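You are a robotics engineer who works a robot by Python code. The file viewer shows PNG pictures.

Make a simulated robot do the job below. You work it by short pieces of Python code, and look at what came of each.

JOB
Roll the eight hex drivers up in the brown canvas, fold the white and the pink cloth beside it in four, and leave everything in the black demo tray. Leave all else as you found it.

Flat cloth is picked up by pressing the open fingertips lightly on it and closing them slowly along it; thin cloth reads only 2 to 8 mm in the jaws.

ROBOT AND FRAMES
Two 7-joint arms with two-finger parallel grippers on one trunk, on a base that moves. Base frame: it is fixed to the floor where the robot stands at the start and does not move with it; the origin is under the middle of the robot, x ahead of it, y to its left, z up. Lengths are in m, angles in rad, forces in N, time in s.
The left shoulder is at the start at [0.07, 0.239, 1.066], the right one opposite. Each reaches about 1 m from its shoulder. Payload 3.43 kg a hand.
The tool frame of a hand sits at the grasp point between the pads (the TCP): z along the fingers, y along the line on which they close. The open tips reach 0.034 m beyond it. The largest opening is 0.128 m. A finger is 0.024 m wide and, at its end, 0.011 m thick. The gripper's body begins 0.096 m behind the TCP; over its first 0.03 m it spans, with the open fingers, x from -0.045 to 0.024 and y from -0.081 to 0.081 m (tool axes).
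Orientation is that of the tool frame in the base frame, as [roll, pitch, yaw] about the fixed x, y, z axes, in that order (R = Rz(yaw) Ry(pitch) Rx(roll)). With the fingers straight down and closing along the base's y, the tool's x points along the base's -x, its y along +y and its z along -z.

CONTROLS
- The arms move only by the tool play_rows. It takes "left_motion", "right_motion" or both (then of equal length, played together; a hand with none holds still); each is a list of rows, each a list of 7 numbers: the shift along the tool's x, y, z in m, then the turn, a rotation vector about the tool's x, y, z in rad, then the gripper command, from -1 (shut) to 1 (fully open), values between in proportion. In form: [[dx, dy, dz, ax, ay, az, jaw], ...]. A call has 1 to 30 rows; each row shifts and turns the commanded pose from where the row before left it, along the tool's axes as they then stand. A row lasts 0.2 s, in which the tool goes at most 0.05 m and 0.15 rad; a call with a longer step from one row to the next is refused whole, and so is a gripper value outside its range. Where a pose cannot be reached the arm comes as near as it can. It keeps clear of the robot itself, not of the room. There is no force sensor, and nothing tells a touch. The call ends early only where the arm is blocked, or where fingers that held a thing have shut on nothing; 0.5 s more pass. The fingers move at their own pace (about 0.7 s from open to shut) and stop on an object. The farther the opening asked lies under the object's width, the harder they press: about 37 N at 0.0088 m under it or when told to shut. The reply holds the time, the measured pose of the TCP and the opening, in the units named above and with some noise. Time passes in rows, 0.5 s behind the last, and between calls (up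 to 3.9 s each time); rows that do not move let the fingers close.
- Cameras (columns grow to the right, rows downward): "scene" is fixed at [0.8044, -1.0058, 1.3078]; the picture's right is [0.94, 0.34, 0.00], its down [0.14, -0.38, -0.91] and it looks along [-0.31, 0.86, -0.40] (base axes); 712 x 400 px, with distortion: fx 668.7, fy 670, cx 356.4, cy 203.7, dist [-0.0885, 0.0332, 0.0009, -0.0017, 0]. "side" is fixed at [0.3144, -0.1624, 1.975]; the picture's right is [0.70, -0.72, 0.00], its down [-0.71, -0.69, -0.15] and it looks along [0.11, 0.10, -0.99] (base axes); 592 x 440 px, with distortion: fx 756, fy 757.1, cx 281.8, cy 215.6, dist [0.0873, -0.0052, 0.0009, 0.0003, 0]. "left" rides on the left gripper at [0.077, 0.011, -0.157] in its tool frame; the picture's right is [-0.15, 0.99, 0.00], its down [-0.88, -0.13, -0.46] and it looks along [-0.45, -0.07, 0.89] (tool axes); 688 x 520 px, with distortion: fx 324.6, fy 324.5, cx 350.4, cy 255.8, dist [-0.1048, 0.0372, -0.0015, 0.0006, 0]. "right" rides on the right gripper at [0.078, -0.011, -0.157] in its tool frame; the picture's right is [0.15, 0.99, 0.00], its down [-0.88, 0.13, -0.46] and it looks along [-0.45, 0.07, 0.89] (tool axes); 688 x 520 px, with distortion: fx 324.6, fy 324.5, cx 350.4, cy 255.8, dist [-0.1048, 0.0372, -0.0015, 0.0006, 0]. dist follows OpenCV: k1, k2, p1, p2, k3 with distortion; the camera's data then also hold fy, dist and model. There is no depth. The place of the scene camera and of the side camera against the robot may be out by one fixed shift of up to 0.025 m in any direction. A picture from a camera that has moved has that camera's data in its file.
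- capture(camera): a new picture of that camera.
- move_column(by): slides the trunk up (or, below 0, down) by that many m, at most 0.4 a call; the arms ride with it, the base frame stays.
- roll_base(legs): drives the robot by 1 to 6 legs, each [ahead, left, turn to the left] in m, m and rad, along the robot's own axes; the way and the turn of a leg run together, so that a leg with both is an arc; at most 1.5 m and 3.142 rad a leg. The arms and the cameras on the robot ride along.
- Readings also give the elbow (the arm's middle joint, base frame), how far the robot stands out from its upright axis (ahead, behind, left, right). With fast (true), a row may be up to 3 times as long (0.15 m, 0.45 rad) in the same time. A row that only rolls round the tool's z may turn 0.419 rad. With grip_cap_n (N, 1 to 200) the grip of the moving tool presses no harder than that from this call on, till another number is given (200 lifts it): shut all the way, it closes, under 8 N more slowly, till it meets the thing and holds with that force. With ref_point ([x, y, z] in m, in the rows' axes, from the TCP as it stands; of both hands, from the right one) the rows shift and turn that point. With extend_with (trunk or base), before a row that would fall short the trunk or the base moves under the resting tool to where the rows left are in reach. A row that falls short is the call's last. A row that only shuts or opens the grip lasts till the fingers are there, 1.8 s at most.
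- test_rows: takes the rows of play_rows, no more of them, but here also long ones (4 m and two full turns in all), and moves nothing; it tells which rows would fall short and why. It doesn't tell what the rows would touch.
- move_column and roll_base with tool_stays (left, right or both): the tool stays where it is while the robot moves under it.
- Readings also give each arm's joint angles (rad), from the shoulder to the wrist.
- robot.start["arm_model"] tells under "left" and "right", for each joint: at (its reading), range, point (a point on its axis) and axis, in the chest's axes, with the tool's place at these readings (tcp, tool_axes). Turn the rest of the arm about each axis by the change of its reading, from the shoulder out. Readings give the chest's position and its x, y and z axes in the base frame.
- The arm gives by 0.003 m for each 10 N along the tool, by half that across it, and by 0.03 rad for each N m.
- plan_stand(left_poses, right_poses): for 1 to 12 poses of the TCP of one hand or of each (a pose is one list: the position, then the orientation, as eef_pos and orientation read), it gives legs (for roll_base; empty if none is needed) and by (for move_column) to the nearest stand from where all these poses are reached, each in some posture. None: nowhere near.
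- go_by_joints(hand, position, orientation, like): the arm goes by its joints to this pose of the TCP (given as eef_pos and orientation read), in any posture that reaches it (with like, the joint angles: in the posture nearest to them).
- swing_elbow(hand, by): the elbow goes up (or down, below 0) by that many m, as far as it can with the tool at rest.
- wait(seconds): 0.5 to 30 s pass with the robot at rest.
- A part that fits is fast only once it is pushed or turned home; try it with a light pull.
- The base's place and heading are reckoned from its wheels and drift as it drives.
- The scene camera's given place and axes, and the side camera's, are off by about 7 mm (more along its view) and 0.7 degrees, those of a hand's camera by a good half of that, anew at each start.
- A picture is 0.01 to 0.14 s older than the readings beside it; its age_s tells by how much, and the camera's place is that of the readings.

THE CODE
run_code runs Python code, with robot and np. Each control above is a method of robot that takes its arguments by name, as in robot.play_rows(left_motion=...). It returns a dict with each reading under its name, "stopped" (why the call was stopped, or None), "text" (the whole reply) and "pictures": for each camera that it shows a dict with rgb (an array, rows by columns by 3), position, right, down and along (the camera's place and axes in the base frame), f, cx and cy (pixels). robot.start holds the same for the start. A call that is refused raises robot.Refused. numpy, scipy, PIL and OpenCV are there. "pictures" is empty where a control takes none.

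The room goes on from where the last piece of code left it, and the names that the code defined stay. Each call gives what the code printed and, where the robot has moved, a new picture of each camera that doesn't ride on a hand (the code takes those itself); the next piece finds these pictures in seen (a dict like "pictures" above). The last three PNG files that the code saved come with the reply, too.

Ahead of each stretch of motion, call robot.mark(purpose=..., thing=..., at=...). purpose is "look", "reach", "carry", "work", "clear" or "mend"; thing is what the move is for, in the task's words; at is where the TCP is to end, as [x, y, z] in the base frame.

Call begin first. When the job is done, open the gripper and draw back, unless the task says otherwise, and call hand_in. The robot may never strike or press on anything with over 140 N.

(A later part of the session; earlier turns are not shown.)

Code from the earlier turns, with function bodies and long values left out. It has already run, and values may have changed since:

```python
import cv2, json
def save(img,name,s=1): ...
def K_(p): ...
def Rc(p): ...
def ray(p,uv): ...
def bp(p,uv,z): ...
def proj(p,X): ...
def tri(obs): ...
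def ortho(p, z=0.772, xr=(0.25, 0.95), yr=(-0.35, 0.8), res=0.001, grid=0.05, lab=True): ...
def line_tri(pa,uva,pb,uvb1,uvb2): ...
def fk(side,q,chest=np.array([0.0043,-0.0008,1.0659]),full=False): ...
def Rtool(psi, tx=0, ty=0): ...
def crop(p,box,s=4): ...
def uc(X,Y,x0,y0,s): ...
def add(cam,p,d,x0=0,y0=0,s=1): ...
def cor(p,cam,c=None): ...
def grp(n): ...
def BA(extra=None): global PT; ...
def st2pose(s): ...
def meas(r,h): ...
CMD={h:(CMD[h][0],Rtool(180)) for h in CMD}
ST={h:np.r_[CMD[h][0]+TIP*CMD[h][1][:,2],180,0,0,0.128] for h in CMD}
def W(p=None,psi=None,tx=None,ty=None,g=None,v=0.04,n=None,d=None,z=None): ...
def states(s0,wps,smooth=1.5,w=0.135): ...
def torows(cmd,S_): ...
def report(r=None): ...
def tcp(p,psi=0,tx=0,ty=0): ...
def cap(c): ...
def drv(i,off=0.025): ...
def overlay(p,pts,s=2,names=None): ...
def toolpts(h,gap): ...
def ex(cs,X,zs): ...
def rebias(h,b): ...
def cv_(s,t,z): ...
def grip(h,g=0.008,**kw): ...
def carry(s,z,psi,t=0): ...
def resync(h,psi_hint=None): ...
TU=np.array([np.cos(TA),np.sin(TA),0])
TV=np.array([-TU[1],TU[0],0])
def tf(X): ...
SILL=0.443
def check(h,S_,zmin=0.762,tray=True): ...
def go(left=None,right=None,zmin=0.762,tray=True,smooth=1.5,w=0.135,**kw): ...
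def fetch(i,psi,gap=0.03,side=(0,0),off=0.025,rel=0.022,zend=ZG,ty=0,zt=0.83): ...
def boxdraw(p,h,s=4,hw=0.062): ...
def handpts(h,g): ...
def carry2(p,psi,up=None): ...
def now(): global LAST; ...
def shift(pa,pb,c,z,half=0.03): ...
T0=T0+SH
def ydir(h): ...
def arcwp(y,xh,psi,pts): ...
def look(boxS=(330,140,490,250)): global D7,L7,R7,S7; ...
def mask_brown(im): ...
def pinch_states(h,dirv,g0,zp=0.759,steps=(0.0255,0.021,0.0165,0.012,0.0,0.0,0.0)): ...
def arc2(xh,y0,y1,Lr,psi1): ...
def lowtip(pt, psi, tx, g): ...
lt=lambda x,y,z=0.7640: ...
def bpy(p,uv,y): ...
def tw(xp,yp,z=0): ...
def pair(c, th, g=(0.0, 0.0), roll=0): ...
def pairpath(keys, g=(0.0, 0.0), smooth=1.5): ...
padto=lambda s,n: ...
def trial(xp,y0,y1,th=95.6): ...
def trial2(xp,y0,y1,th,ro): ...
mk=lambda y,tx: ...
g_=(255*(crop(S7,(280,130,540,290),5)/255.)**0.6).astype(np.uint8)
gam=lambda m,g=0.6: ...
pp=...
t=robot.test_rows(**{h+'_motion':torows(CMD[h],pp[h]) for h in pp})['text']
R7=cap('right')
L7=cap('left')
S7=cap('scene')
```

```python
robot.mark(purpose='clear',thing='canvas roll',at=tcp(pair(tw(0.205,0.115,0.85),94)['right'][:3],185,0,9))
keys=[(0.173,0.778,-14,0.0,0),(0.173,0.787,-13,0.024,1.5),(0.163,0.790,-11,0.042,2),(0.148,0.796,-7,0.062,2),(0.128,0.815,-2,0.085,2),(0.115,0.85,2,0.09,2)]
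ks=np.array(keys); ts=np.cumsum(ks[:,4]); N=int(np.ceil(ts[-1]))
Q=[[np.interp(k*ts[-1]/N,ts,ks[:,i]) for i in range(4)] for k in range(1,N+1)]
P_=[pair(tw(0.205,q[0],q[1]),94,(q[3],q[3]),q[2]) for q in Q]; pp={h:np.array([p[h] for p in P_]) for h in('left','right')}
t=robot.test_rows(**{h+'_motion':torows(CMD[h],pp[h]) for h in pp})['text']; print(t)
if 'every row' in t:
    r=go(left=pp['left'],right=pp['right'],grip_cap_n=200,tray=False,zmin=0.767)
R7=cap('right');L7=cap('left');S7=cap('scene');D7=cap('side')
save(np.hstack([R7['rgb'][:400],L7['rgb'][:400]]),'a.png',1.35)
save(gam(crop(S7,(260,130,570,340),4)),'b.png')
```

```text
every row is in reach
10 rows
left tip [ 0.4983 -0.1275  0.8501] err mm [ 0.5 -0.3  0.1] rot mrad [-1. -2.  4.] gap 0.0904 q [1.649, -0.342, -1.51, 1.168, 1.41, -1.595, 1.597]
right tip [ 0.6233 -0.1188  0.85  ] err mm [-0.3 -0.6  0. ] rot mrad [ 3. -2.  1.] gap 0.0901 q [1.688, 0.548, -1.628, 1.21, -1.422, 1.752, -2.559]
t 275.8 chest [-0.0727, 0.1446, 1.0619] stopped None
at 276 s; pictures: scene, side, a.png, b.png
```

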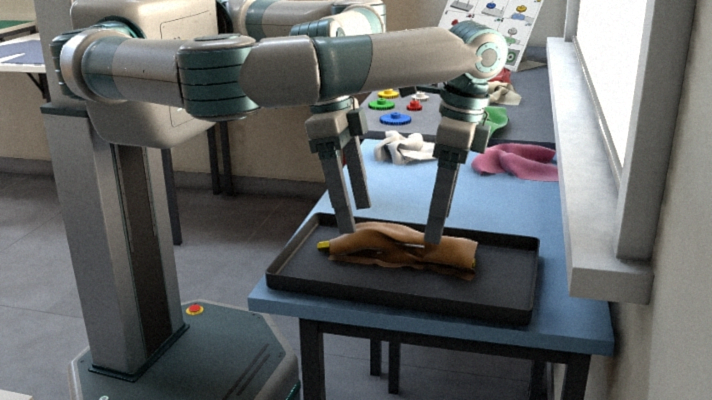

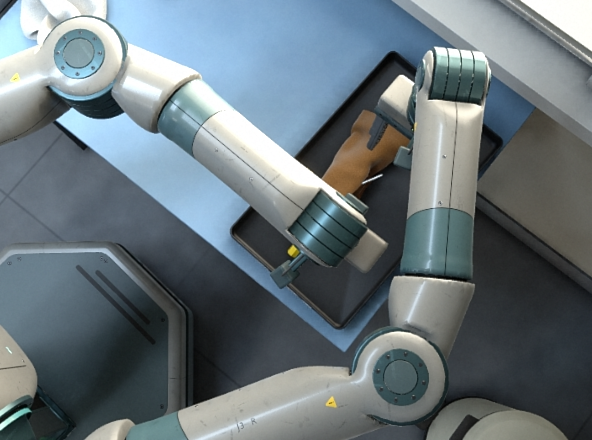

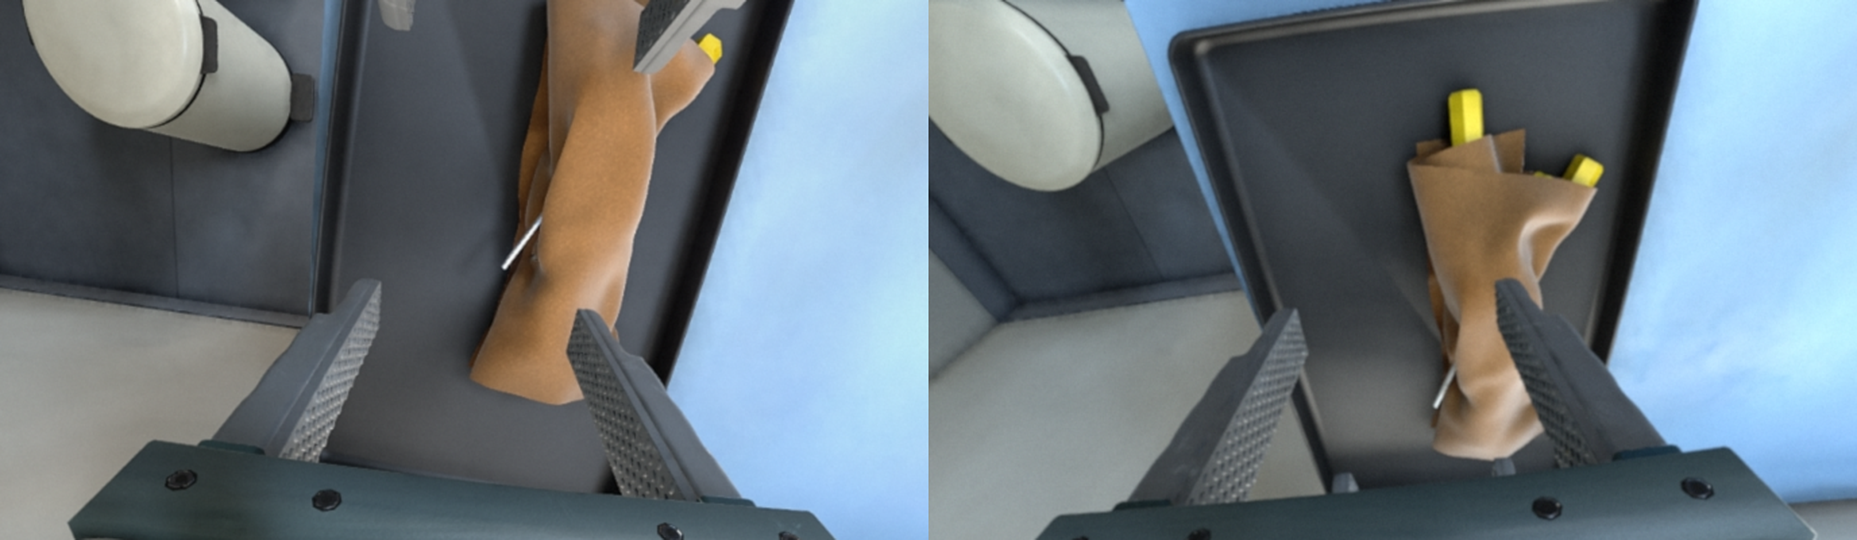

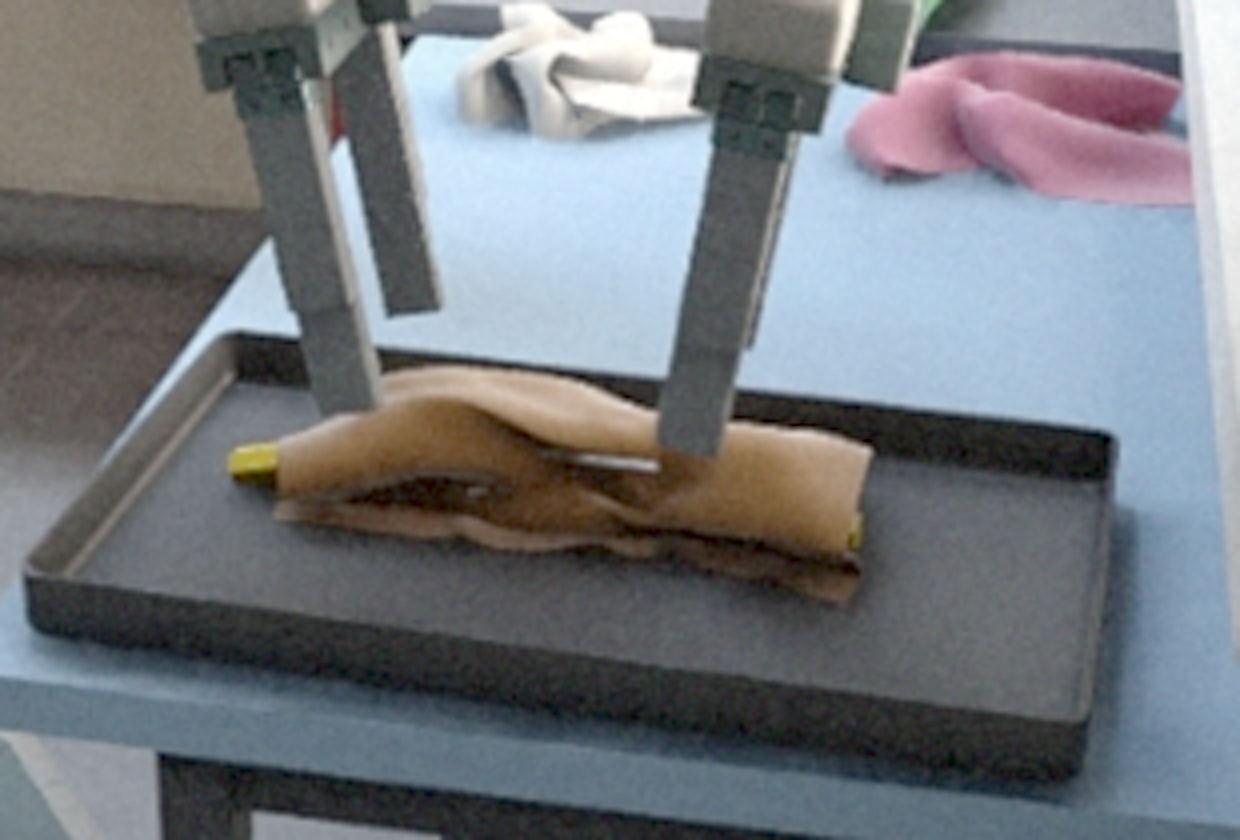

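```python
def ortho_t(p,z,xr,yr,res=0.0003,grid=0.01,g=0.7):
    xs=np.arange(xr[1],xr[0],-res); ys=np.arange(yr[1],yr[0],-res)
    A,B=np.meshgrid(xs,ys,indexing='ij'); X=T0+A[...,None]*TU+B[...,None]*TV+np.array([0,0,z])
    uv=proj(p,X).astype(np.float32); im=gam(cv2.remap(np.ascontiguousarray(p['rgb']),uv[...,0],uv[...,1],cv2.INTER_CUBIC),g)
    if grid:
        o=im.copy()
        gx=np.arange(np.ceil(xr[0]/grid-1e-6)*grid,xr[1],grid); gy=np.arange(np.ceil(yr[0]/grid-1e-6)*grid,yr[1],grid)
        for x in gx: r=int(round((xr[1]-x)/res)); cv2.line(o,(0,r),(im.shape[1],r),(255,255,255),1)
        for y in gy: c=int(round((yr[1]-y)/res)); cv2.line(o,(c,0),(c,im.shape[0]),(255,255,255),1)
        im=cv2.addWeighted(o,0.2,im,0.8,0)
        for x in gx: cv2.putText(im,'%.2f'%x,(2,int(round((xr[1]-x)/res))-2),0,0.38,(255,60,0),1)
        for y in gy: cv2.putText(im,'%.2f'%y,(int(round((yr[1]-y)/res))+2,12),0,0.38,(255,60,0),1)
    return im
save(np.hstack([ortho_t(p,0.78,(0.02,0.36),(0.09,0.27),res=0.00033,grid=0.02) for p in(L7,R7,D7)]),'a.png')
save(gam(crop(L7,(330,50,530,350),4)),'b.png')
save(gam(crop(S7,(305,205,495,295),9)),'c.png')
```

```text
at 276 s; pictures: a.png, b.png, c.png
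```

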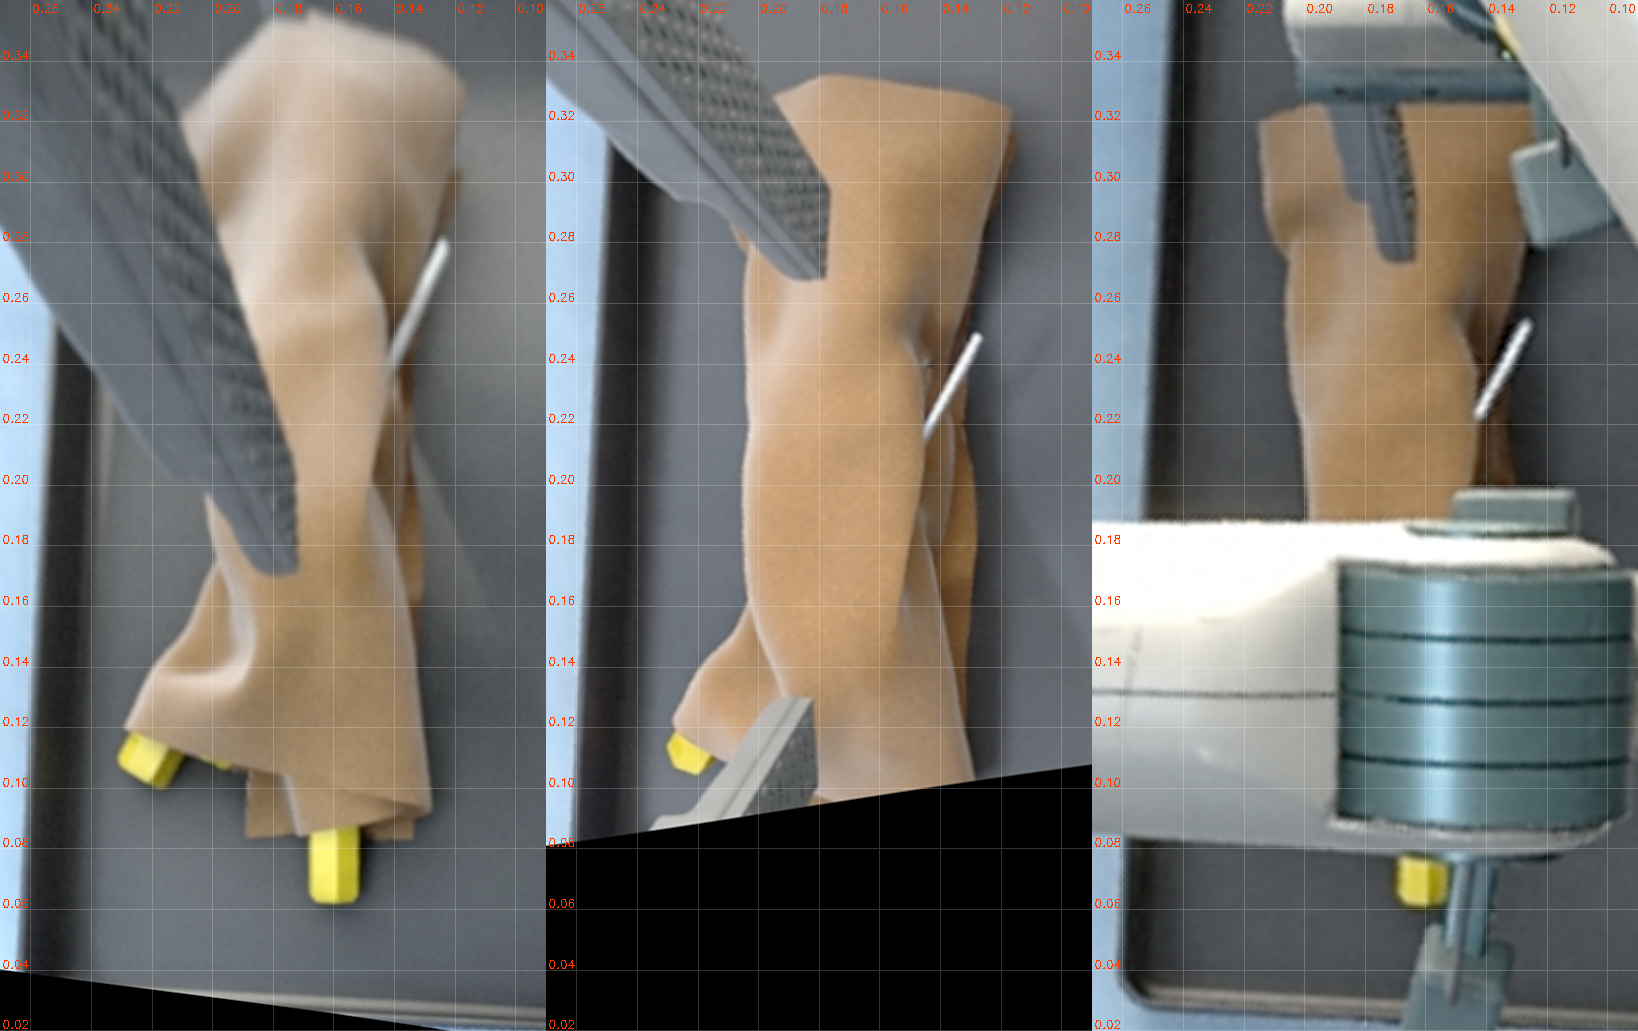

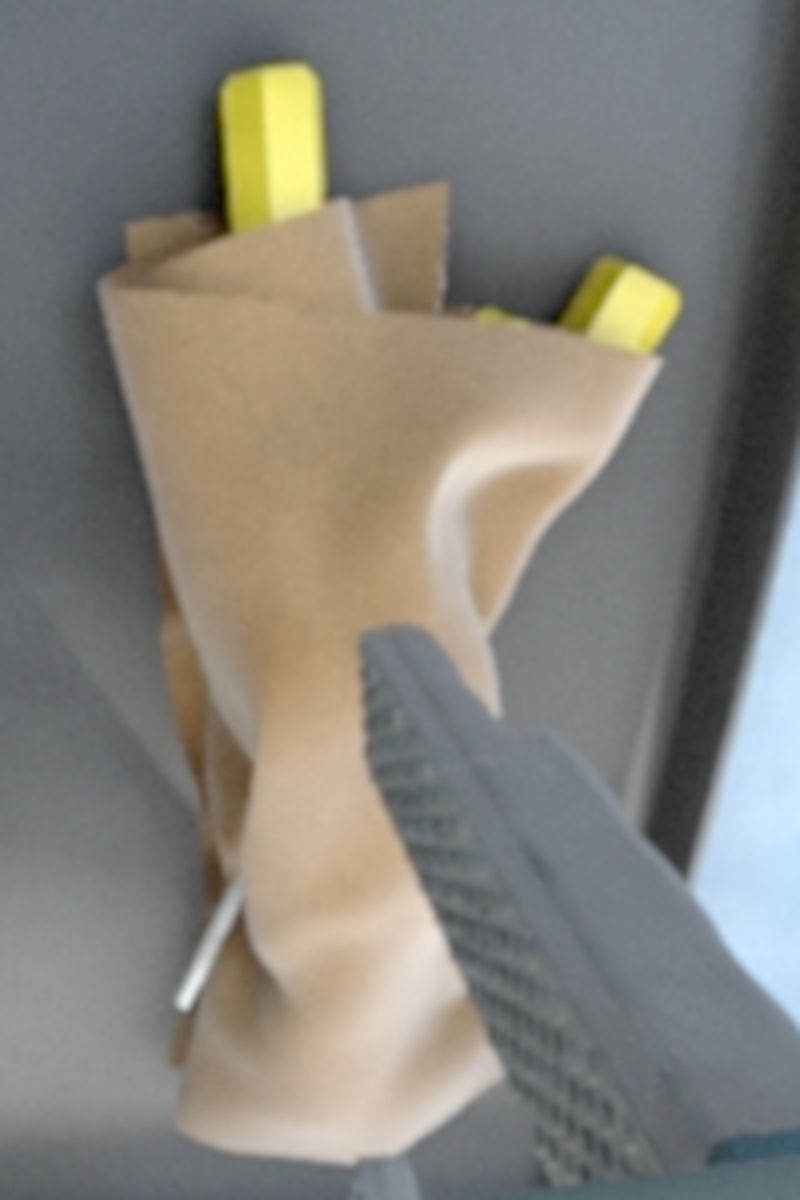

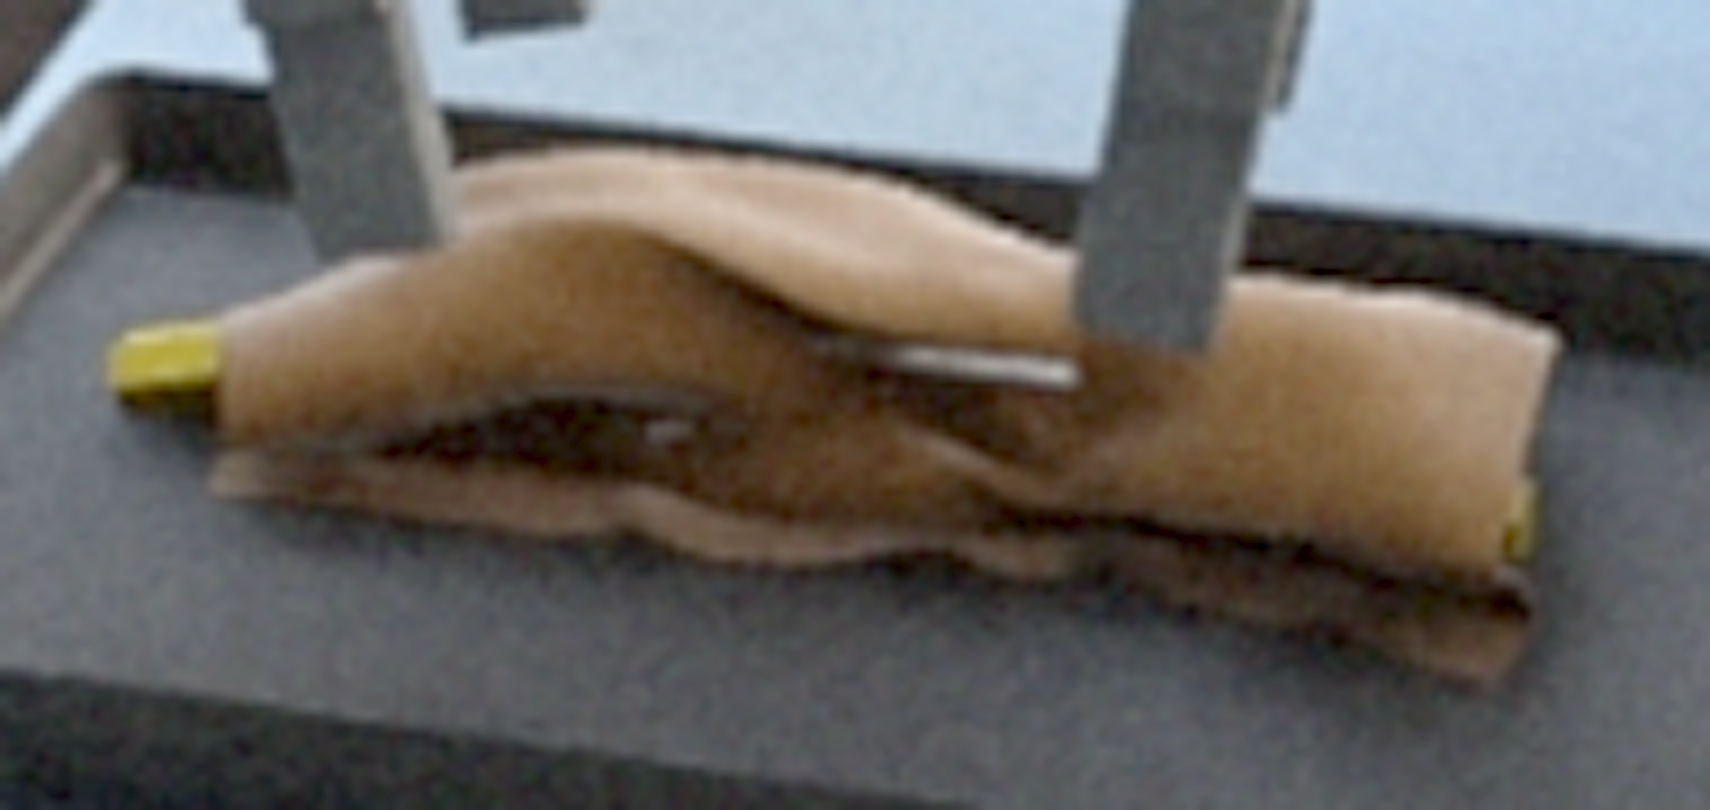

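```python
def ot2uv(p,xp,yp,z=0.78): return proj(p,tw(xp,yp,z))
def px2t(X,Y,k,res=0.00033,xr1=0.36,yr1=0.27,Wd=546): return xr1-Y*res, yr1-(X-k*Wd)*res
def trio(pts):
    obs=[((L7,R7,D7)[k],ot2uv((L7,R7,D7)[k],*px2t(X,Y,k))) for k,X,Y in pts if k<3]+[(S7,uc(X,Y,305,205,9)) for k,X,Y in pts if k==3]
    X,e=tri(obs); return tf(X).round(4),e
print('D2 tip',trio([(0,443,240),(1,978,336),(2,1527,322)]))
print('D2 butt',trio([(0,140,772),(1,682,762)]))
print('D1 butt',trio([(0,334,900),(2,1421,905),(3,115,365)]))
print('near corner inner flap',trio([(0,413,838),(3,213,490)]))
print('outer top corner near',trio([(0,432,810),(3,222,440)]))
print('left corner near',trio([(0,125,728),(1,673,722)]))
print('far corner right',trio([(0,465,85),(1,1012,112),(3,1500,570)]))
def bpt(p,uv,yp):
    d=ray(p,uv); o=np.array(p['position']); return tf(o+d*((yp-(o-T0)@TV)/(d@TV))).round(4)
for nm,XY,yy in[('hump',(620,148),0.185),('hump2',(880,180),0.185),('ridge',(580,220),0.15),('farbutt',(1525,520),0.14),('fartop',(1430,295),0.19),('tailfar',(1485,685),0.12),('tip B2',(660,433),0.15),('D1top',(220,325),0.16),('D1bot',(215,400),0.155)]:
    print(nm,bpt(S7,uc(*XY,305,205,9),yy))
for nm,p,uv in[('nl',D7,(229,230)),('nr',D7,(340,331)),('fl',D7,(392,50)),('fr',D7,(503,141))]: print(nm,tf(bp(p,uv,0.788)))
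```

```text
D2 tip (array([0.2454, 0.1254, 0.8125]), [array([-0.5,  0. ]), array([0.7, 0.5]), array([-0.1,  0.2])])
D2 butt (array([0.1069, 0.2262, 0.7757]), [array([1.1, 0.1]), array([-1.1, -0.1])])
D1 butt (array([0.0624, 0.1608, 0.7738]), [array([ 0.6, -2.7]), array([0.7, 0.1]), array([ 0.6, -0.2])])
near corner inner flap (array([0.0876, 0.1335, 0.7642]), [array([0.1, 0.3]), array([-0.1,  0. ])])
outer top corner near (array([0.0924, 0.1271, 0.7787]), [array([-0.5, -0.9]), array([ 0.4, -0.1])])
left corner near (array([0.1208, 0.2295, 0.7773]), [array([-0.3, -0. ]), array([0.3, 0. ])])
far corner right (array([0.3223, 0.1164, 0.7855]), [array([-0.8, -1.3]), array([0.2, 1.6]), array([-0.1, -0.5])])
hump [0.1531 0.185  0.8162]
hump2 [0.202  0.185  0.8146]
ridge [0.1533 0.15   0.8181]
farbutt [0.3251 0.14   0.782 ]
fartop [0.303  0.19   0.7991]
tailfar [0.3211 0.12   0.7597]
tip B2 [0.1681 0.15   0.7765]
D1top [0.0823 0.16   0.7844]
D1bot [0.0824 0.155  0.7712]
nl [0.0323 0.2596 0.788 ]
nr [0.0172 0.0283 0.788 ]
fl [0.424  0.2377 0.788 ]
fr [0.4122 0.0093 0.788 ]
at 276 s; pictures: none, as the robot has not moved
```

```python
TRAYC=np.array([[0.0323,0.2596],[0.0172,0.0283],[0.4122,0.0093],[0.424,0.2377]])  # nl,nr,fr,fl (table frame)
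def trayloc(X):
    u=(TRAYC[3]-TRAYC[0]+TRAYC[2]-TRAYC[1]); u/=np.linalg.norm(u); v=np.array([-u[1],u[0]]); c=TRAYC.mean(0)
    return (X[:,:2]-c)@u,(X[:,:2]-c)@v
def check(h,S_,zmin=0.762,tray=True):
    bad=[]
    S_=np.vstack([ST[h][None],S_]); S_=np.vstack([S_[:-1]*(1-f)+S_[1:]*f for f in(0.25,0.5,0.75,1)])
    for s in S_:
        p,Rm=st2pose(s); X=tf(p+handpts(h,s[6])@Rm.T)
        if X[:,2].min()<zmin-1e-5: bad.append(('low',s.round(3),X[:,2].min()))
        if ((X[:,0]>SILL-0.003)&(X[:,2]>0.86)&(X[:,2]<0.945)).any() or X[:,0].max()>0.51: bad.append(('sill',s.round(3)))
        if tray:
            a,b=map(np.abs,trayloc(X)); out=(a<0.200)&(b<0.119); inn=(a<0.193)&(b<0.112)
            if (out&~inn&(X[:,2]<0.789)).any(): bad.append(('tray',s.round(3)))
            if (inn&(X[:,2]<0.7645)).any(): bad.append(('trayfloor',s.round(3)))
    return bad
b2=tw(0.1055,0.2228,0.768); ps2=185.6-35
robot.mark(purpose='mend',thing='skew hex driver',at=tcp(b2,ps2))
go(left=[W(p=b2+[0,-0.02,0.075],psi=160,tx=0,ty=-3,g=0.04,v=0.03),W(p=b2+[0,0,0.04],psi=ps2,ty=0,g=0.025,v=0.025)],
   right=[W(p=tw(0.35,0.14,0.84),psi=185,tx=0,ty=8,g=0.03,v=0.03),W(p=tw(0.356,0.142,0.815),g=0.02,v=0.02)])
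R7=cap('right');L7=cap('left');S7=cap('scene');D7=cap('side')
save(np.hstack([R7['rgb'][:400],L7['rgb'][:400]]),'a.png',1.35)
save(np.hstack([ortho_t(L7,0.777,(0.04,0.20),(0.11,0.27),res=0.0002,grid=0.01),ortho_t(R7,0.78,(0.22,0.38),(0.09,0.25),res=0.0002,grid=0.01)]),'b.png')
```

```text
7 rows
left tip [ 0.4509 -0.0252  0.808 ] err mm [-0.2 -0.  -0. ] rot mrad [-1.  1.  4.] gap 0.0244 q [1.566, -0.101, -1.506, 1.478, 1.555, -1.632, 1.066]
right tip [ 0.7087 -0.0816  0.8155] err mm [ 0.5 -0.5  0.5] rot mrad [0. 2. 0.] gap 0.0191 q [1.623, 0.258, -1.628, 0.618, -1.457, 1.716, -2.864]
t 278.4 chest [-0.0725, 0.1455, 1.0596] stopped None
at 278 s; pictures: scene, side, a.png, b.png
```

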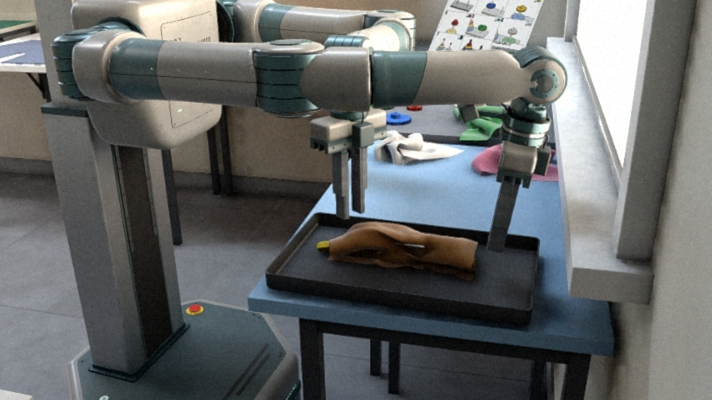

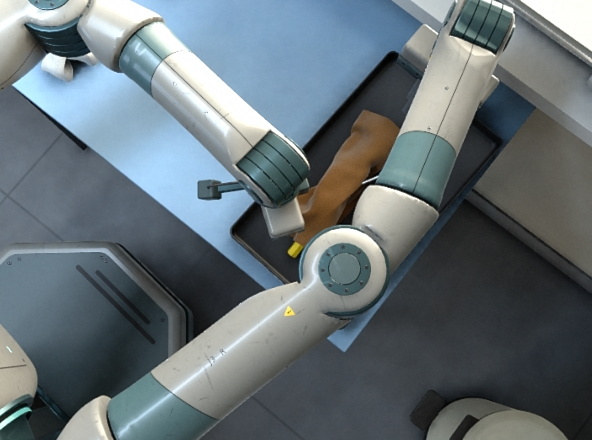

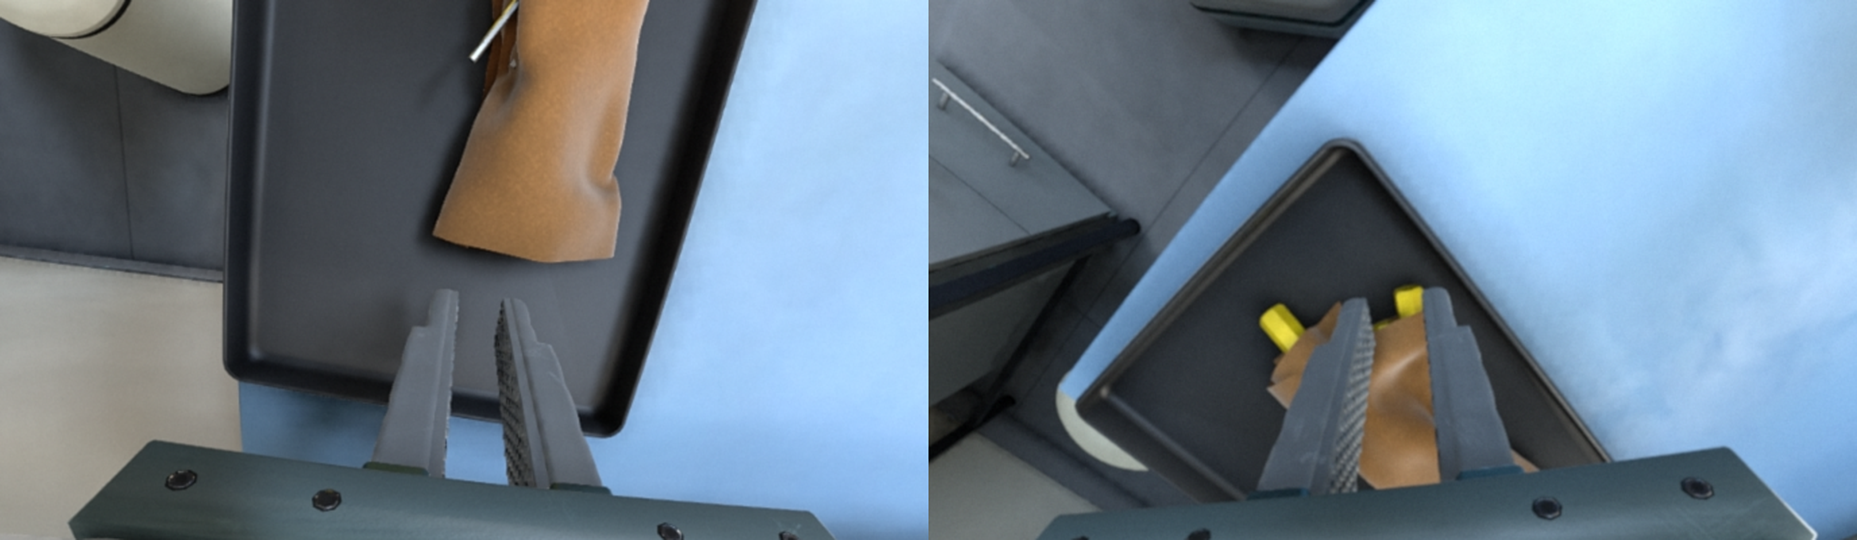

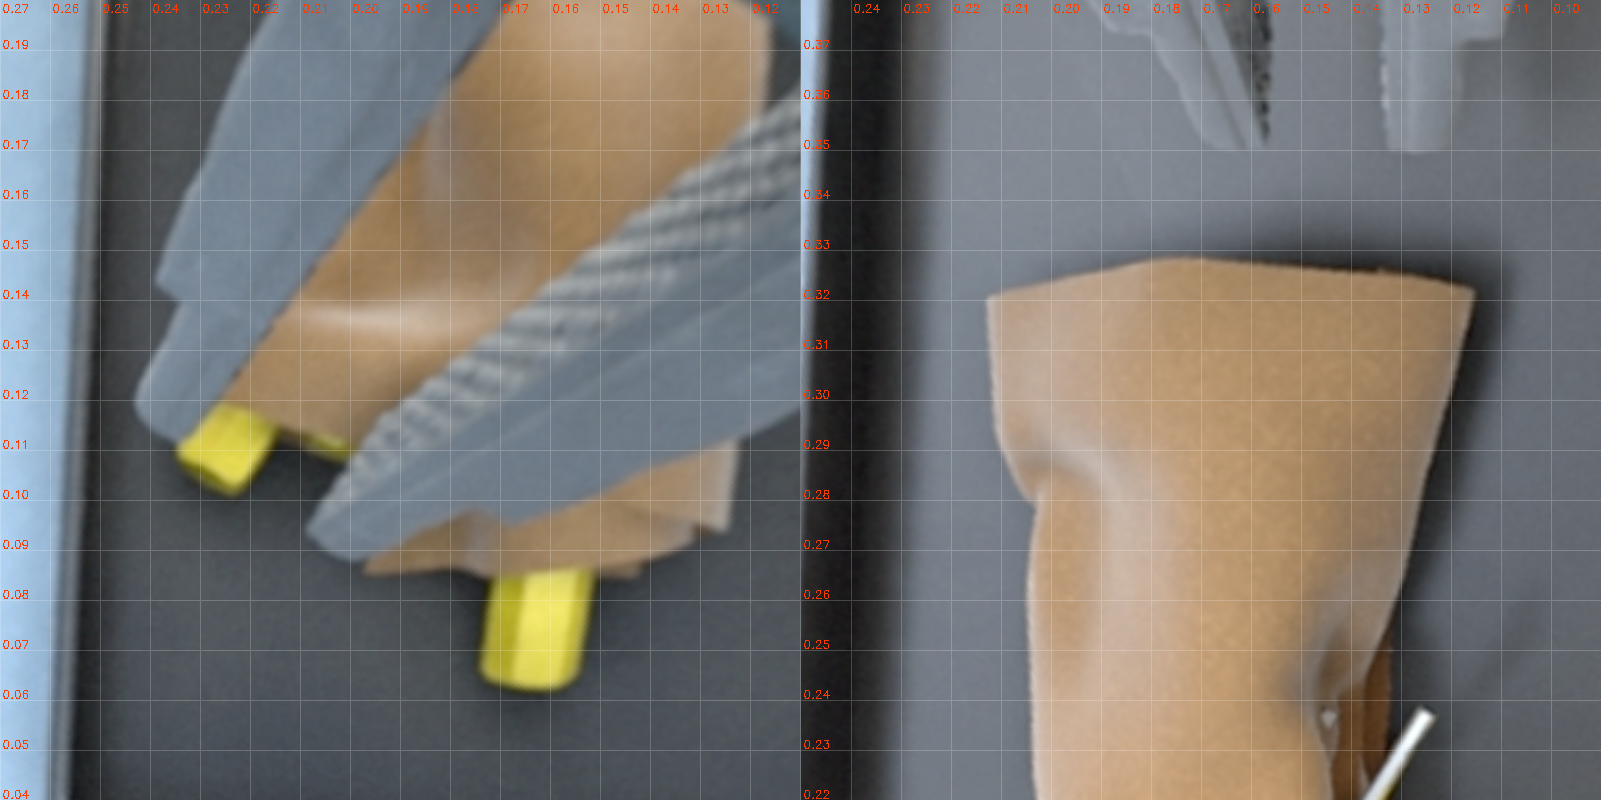

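```python
a2=np.array([0.82,-0.57]); c2=np.array([0.1085,0.2235])
robot.mark(purpose='mend',thing='skew hex driver',at=tcp(tw(*(c2+0.002*a2),0.768),ps2))
go(left=[W(p=tw(*c2,0.79),g=0.022,v=0.012),W(p=tw(*(c2-0.003*a2),0.783),v=0.008),W(z=0.768,v=0.01),W(p=tw(*(c2+0.002*a2),0.768),n=1)],
   right=[W(p=tw(0.347,0.142,0.79),g=0.0,v=0.012),W(p=tw(0.342,0.142,0.771),v=0.008)],smooth=1,tray=False,quiet=True)
grip('left',0.0,tray=False); report()
R7=cap('right');L7=cap('left');S7=cap('scene')
save(np.hstack([R7['rgb'][:400],L7['rgb'][:400]]),'a.png',1.35)
save(gam(crop(S7,(305,195,515,295),8)),'b.png')
```

```text
gap 0.0149
left tip [ 0.4557 -0.0253  0.7685] err mm [-0.  -0.1  0.5] rot mrad [  1.  -1. -10.] gap 0.0149 q [1.504, -0.103, -1.557, 1.459, 1.497, -1.583, 1.033]
right tip [ 0.694  -0.0831  0.7715] err mm [-0.4 -0.7  0.5] rot mrad [ 4. -3.  0.] gap 0.0 q [1.56, 0.333, -1.632, 0.78, -1.473, 1.635, -2.779]
t 281.2 chest [-0.0728, 0.1455, 1.0665] stopped None
at 282 s; pictures: scene, side, a.png, b.png
```

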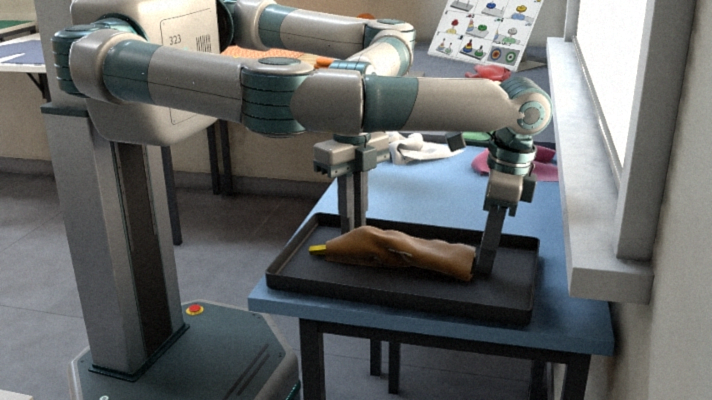

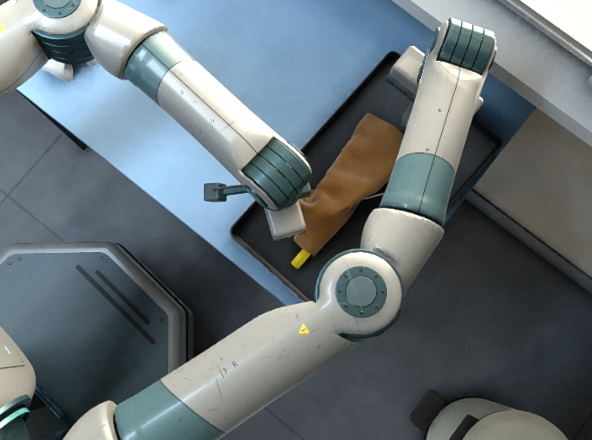

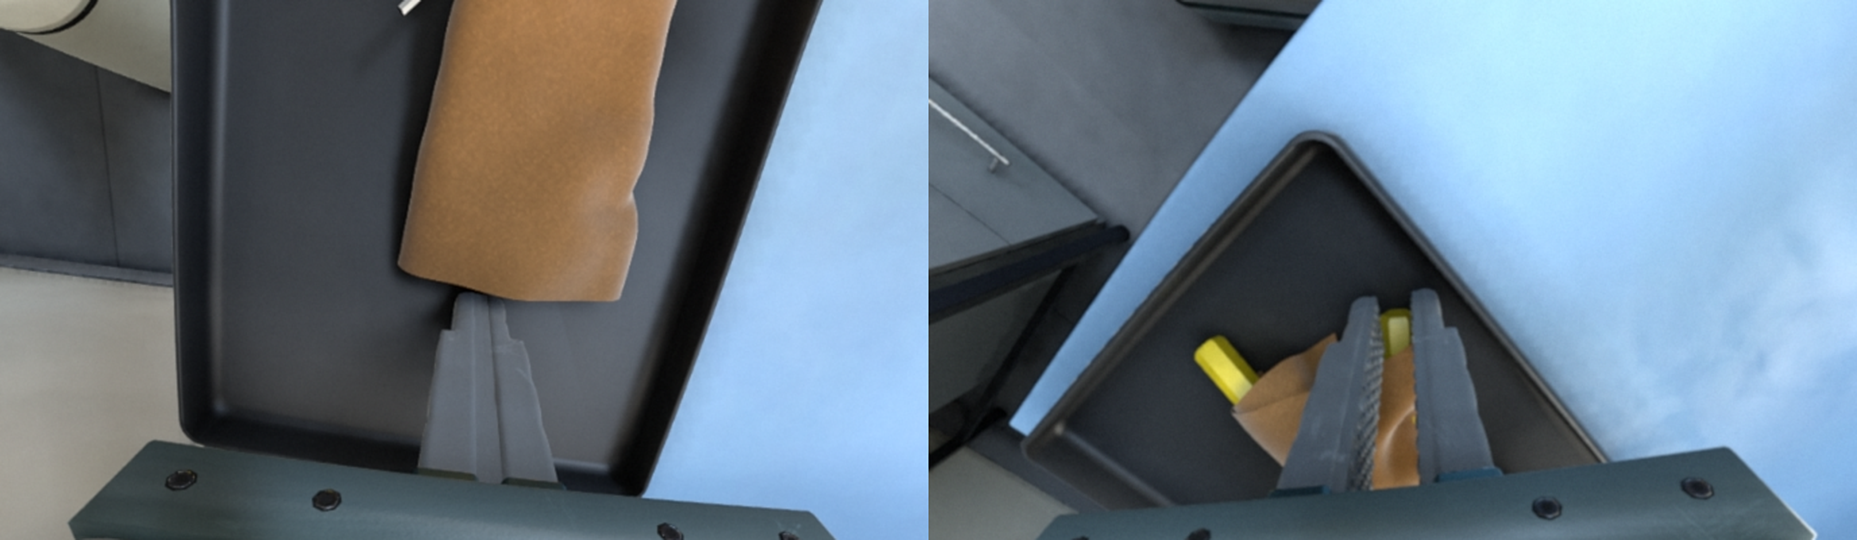

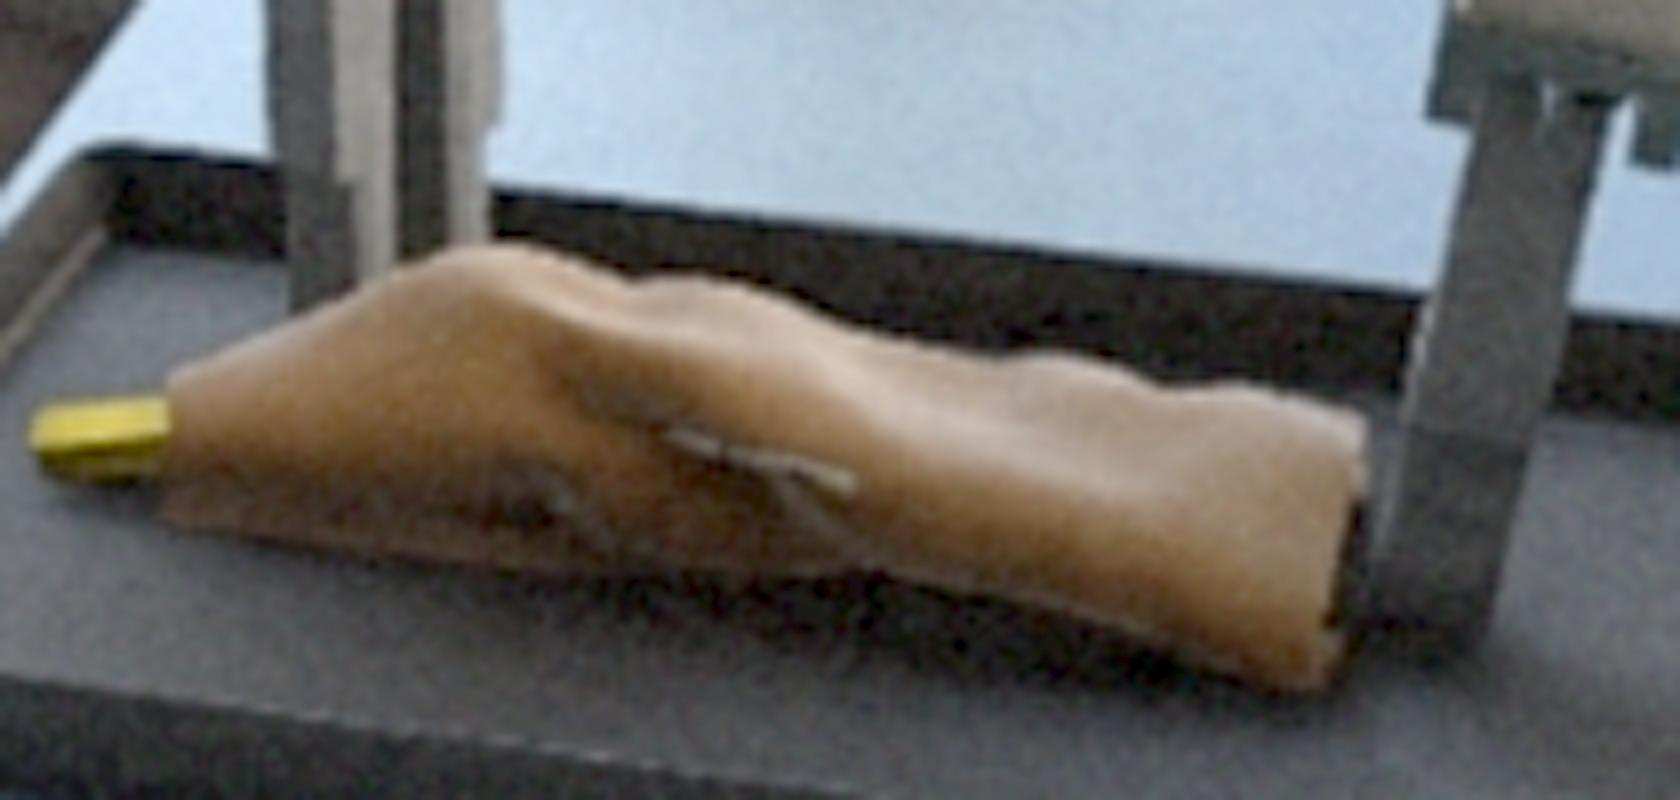

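```python
robot.mark(purpose='mend',thing='skew hex driver',at=tcp(tw(0.108,0.212,0.769),183))
go(left=[W(p=tw(0.109,0.217,0.7695),psi=167,n=4),W(p=tw(0.108,0.212,0.7695),psi=182,n=4)],tray=False)
def view3(box=(305,195,515,295)):
    global R7,L7,S7,D7
    R7=cap('right');L7=cap('left');S7=cap('scene');D7=cap('side')
    save(np.hstack([R7['rgb'][:400],L7['rgb'][:400]]),'a.png',1.35)
    a=gam(crop(S7,box,6)); b=ortho_t(D7,0.78,(0.02,0.36),(0.07,0.27),res=0.0005,grid=0.02)
    H=max(a.shape[0],b.shape[0]); pad=lambda m:np.pad(m,((0,H-m.shape[0]),(0,0),(0,0)))
    save(np.hstack([pad(a),pad(b)]),'b.png')
view3()
```

```text
10 rows
left tip [ 0.4548 -0.0359  0.77  ] err mm [ 0.2 -0.1  0.5] rot mrad [ -2.  -0. -10.] gap 0.0152 q [1.489, -0.126, -1.532, 1.435, 1.478, -1.606, 1.578]
right tip [ 0.6941 -0.083   0.7714] err mm [-0.3 -0.6  0.4] rot mrad [ 4. -3.  0.] gap 0.0 q [1.56, 0.332, -1.632, 0.78, -1.473, 1.635, -2.777]
t 284.6 chest [-0.0726, 0.1453, 1.0664] stopped None
at 287 s; pictures: scene, side, a.png, b.png
```

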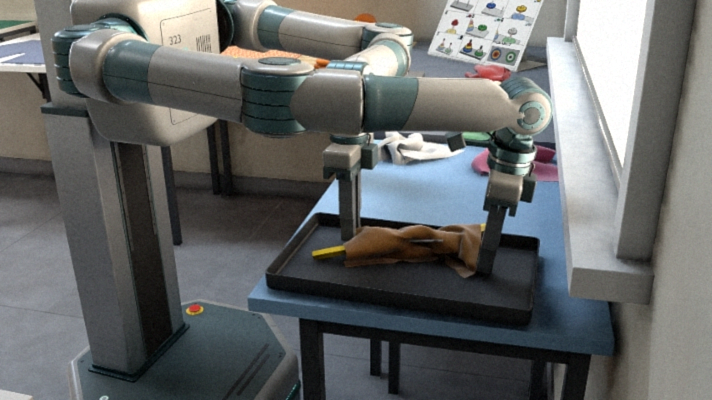

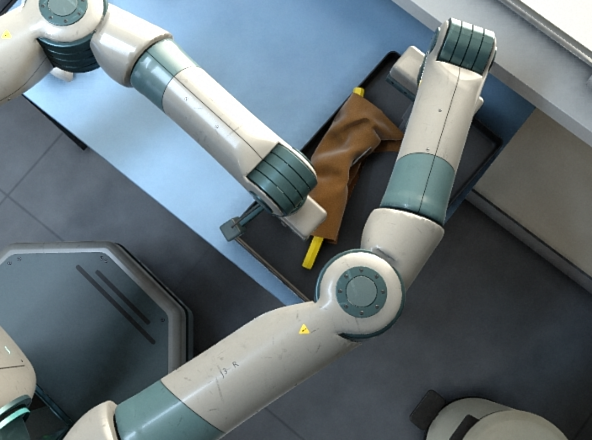

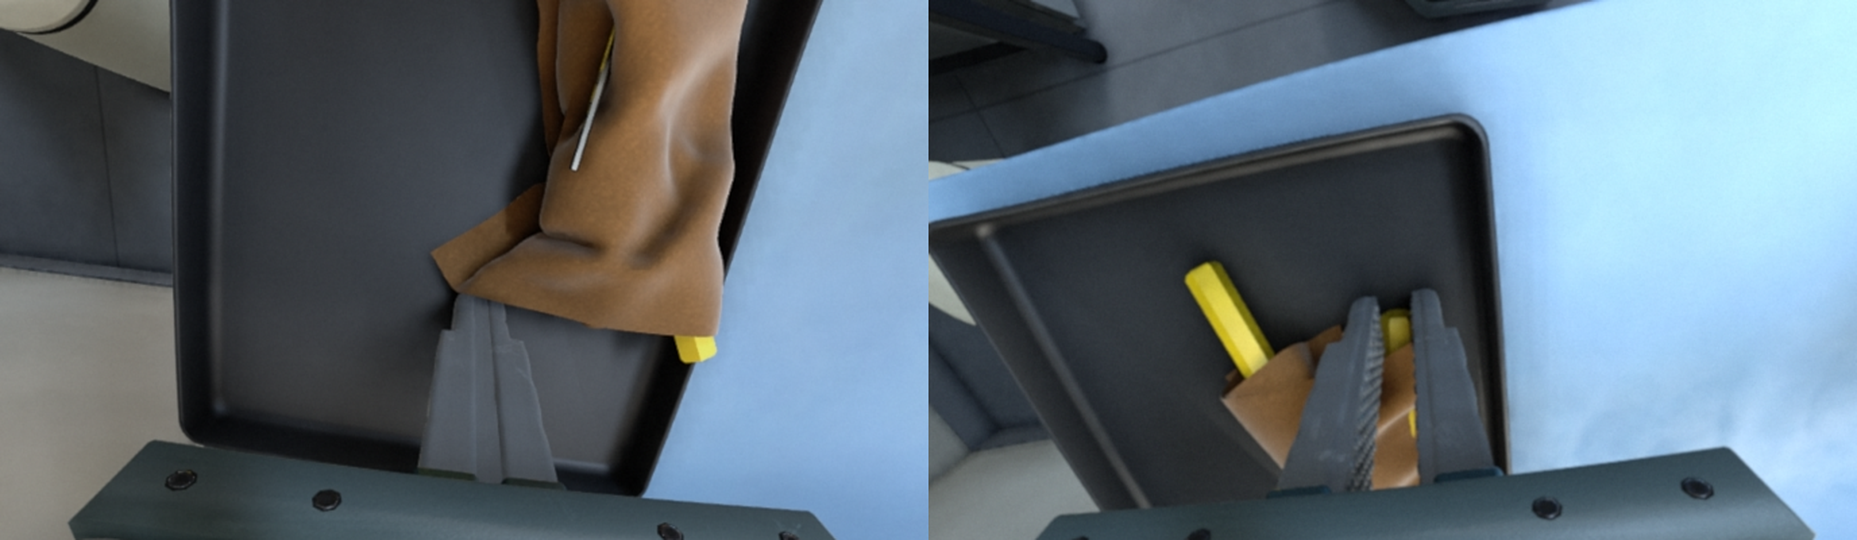

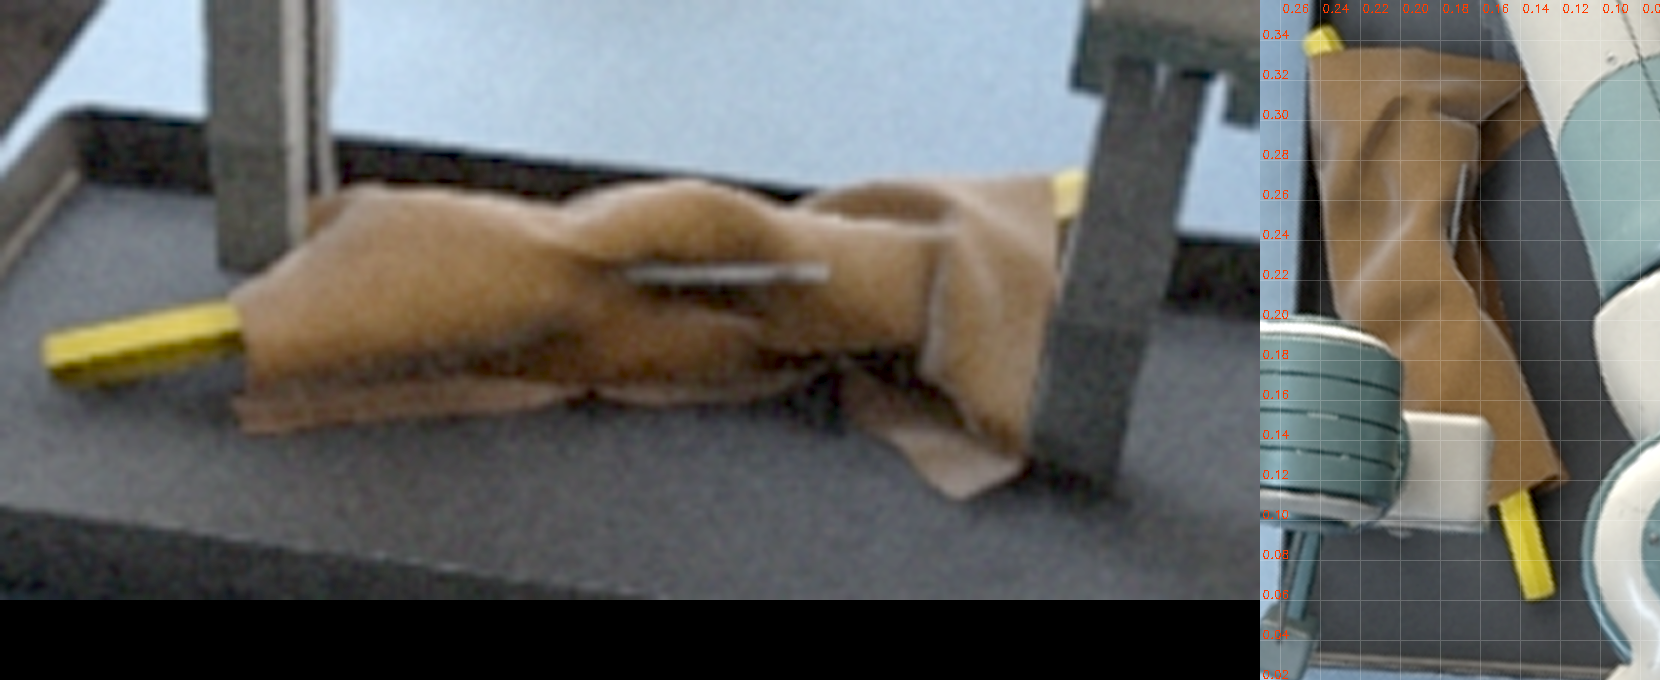

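```python
robot.mark(purpose='mend',thing='canvas roll',at=tcp(tw(0.112,0.212,0.7695),160))
go(left=[W(n=2),W(p=tw(0.110,0.214,0.7695),psi=172,n=3),W(p=tw(0.112,0.214,0.7695),psi=160,n=3)],
   right=[W(p=tw(0.352,0.142,0.785),n=1.5),W(p=tw(0.345,0.148,0.83),g=0.04,v=0.03),W(p=tw(0.285,0.168,0.845),ty=4,g=0.105,v=0.02)],tray=False)
view3()
```

```text
10 rows
left tip [ 0.4587 -0.0329  0.7698] err mm [0.3 0.6 0.3] rot mrad [-6.  0. -9.] gap 0.0149 q [1.504, -0.117, -1.548, 1.431, 1.497, -1.585, 1.185]
right tip [ 0.6346 -0.063   0.8451] err mm [-0.3 -0.8  0.1] rot mrad [0. 2. 0.] gap 0.1049 q [1.663, 0.504, -1.593, 1.26, -1.454, 1.667, -2.466]
t 290.4 chest [-0.0729, 0.1454, 1.065] stopped None
at 292 s; pictures: scene, side, a.png, b.png
```

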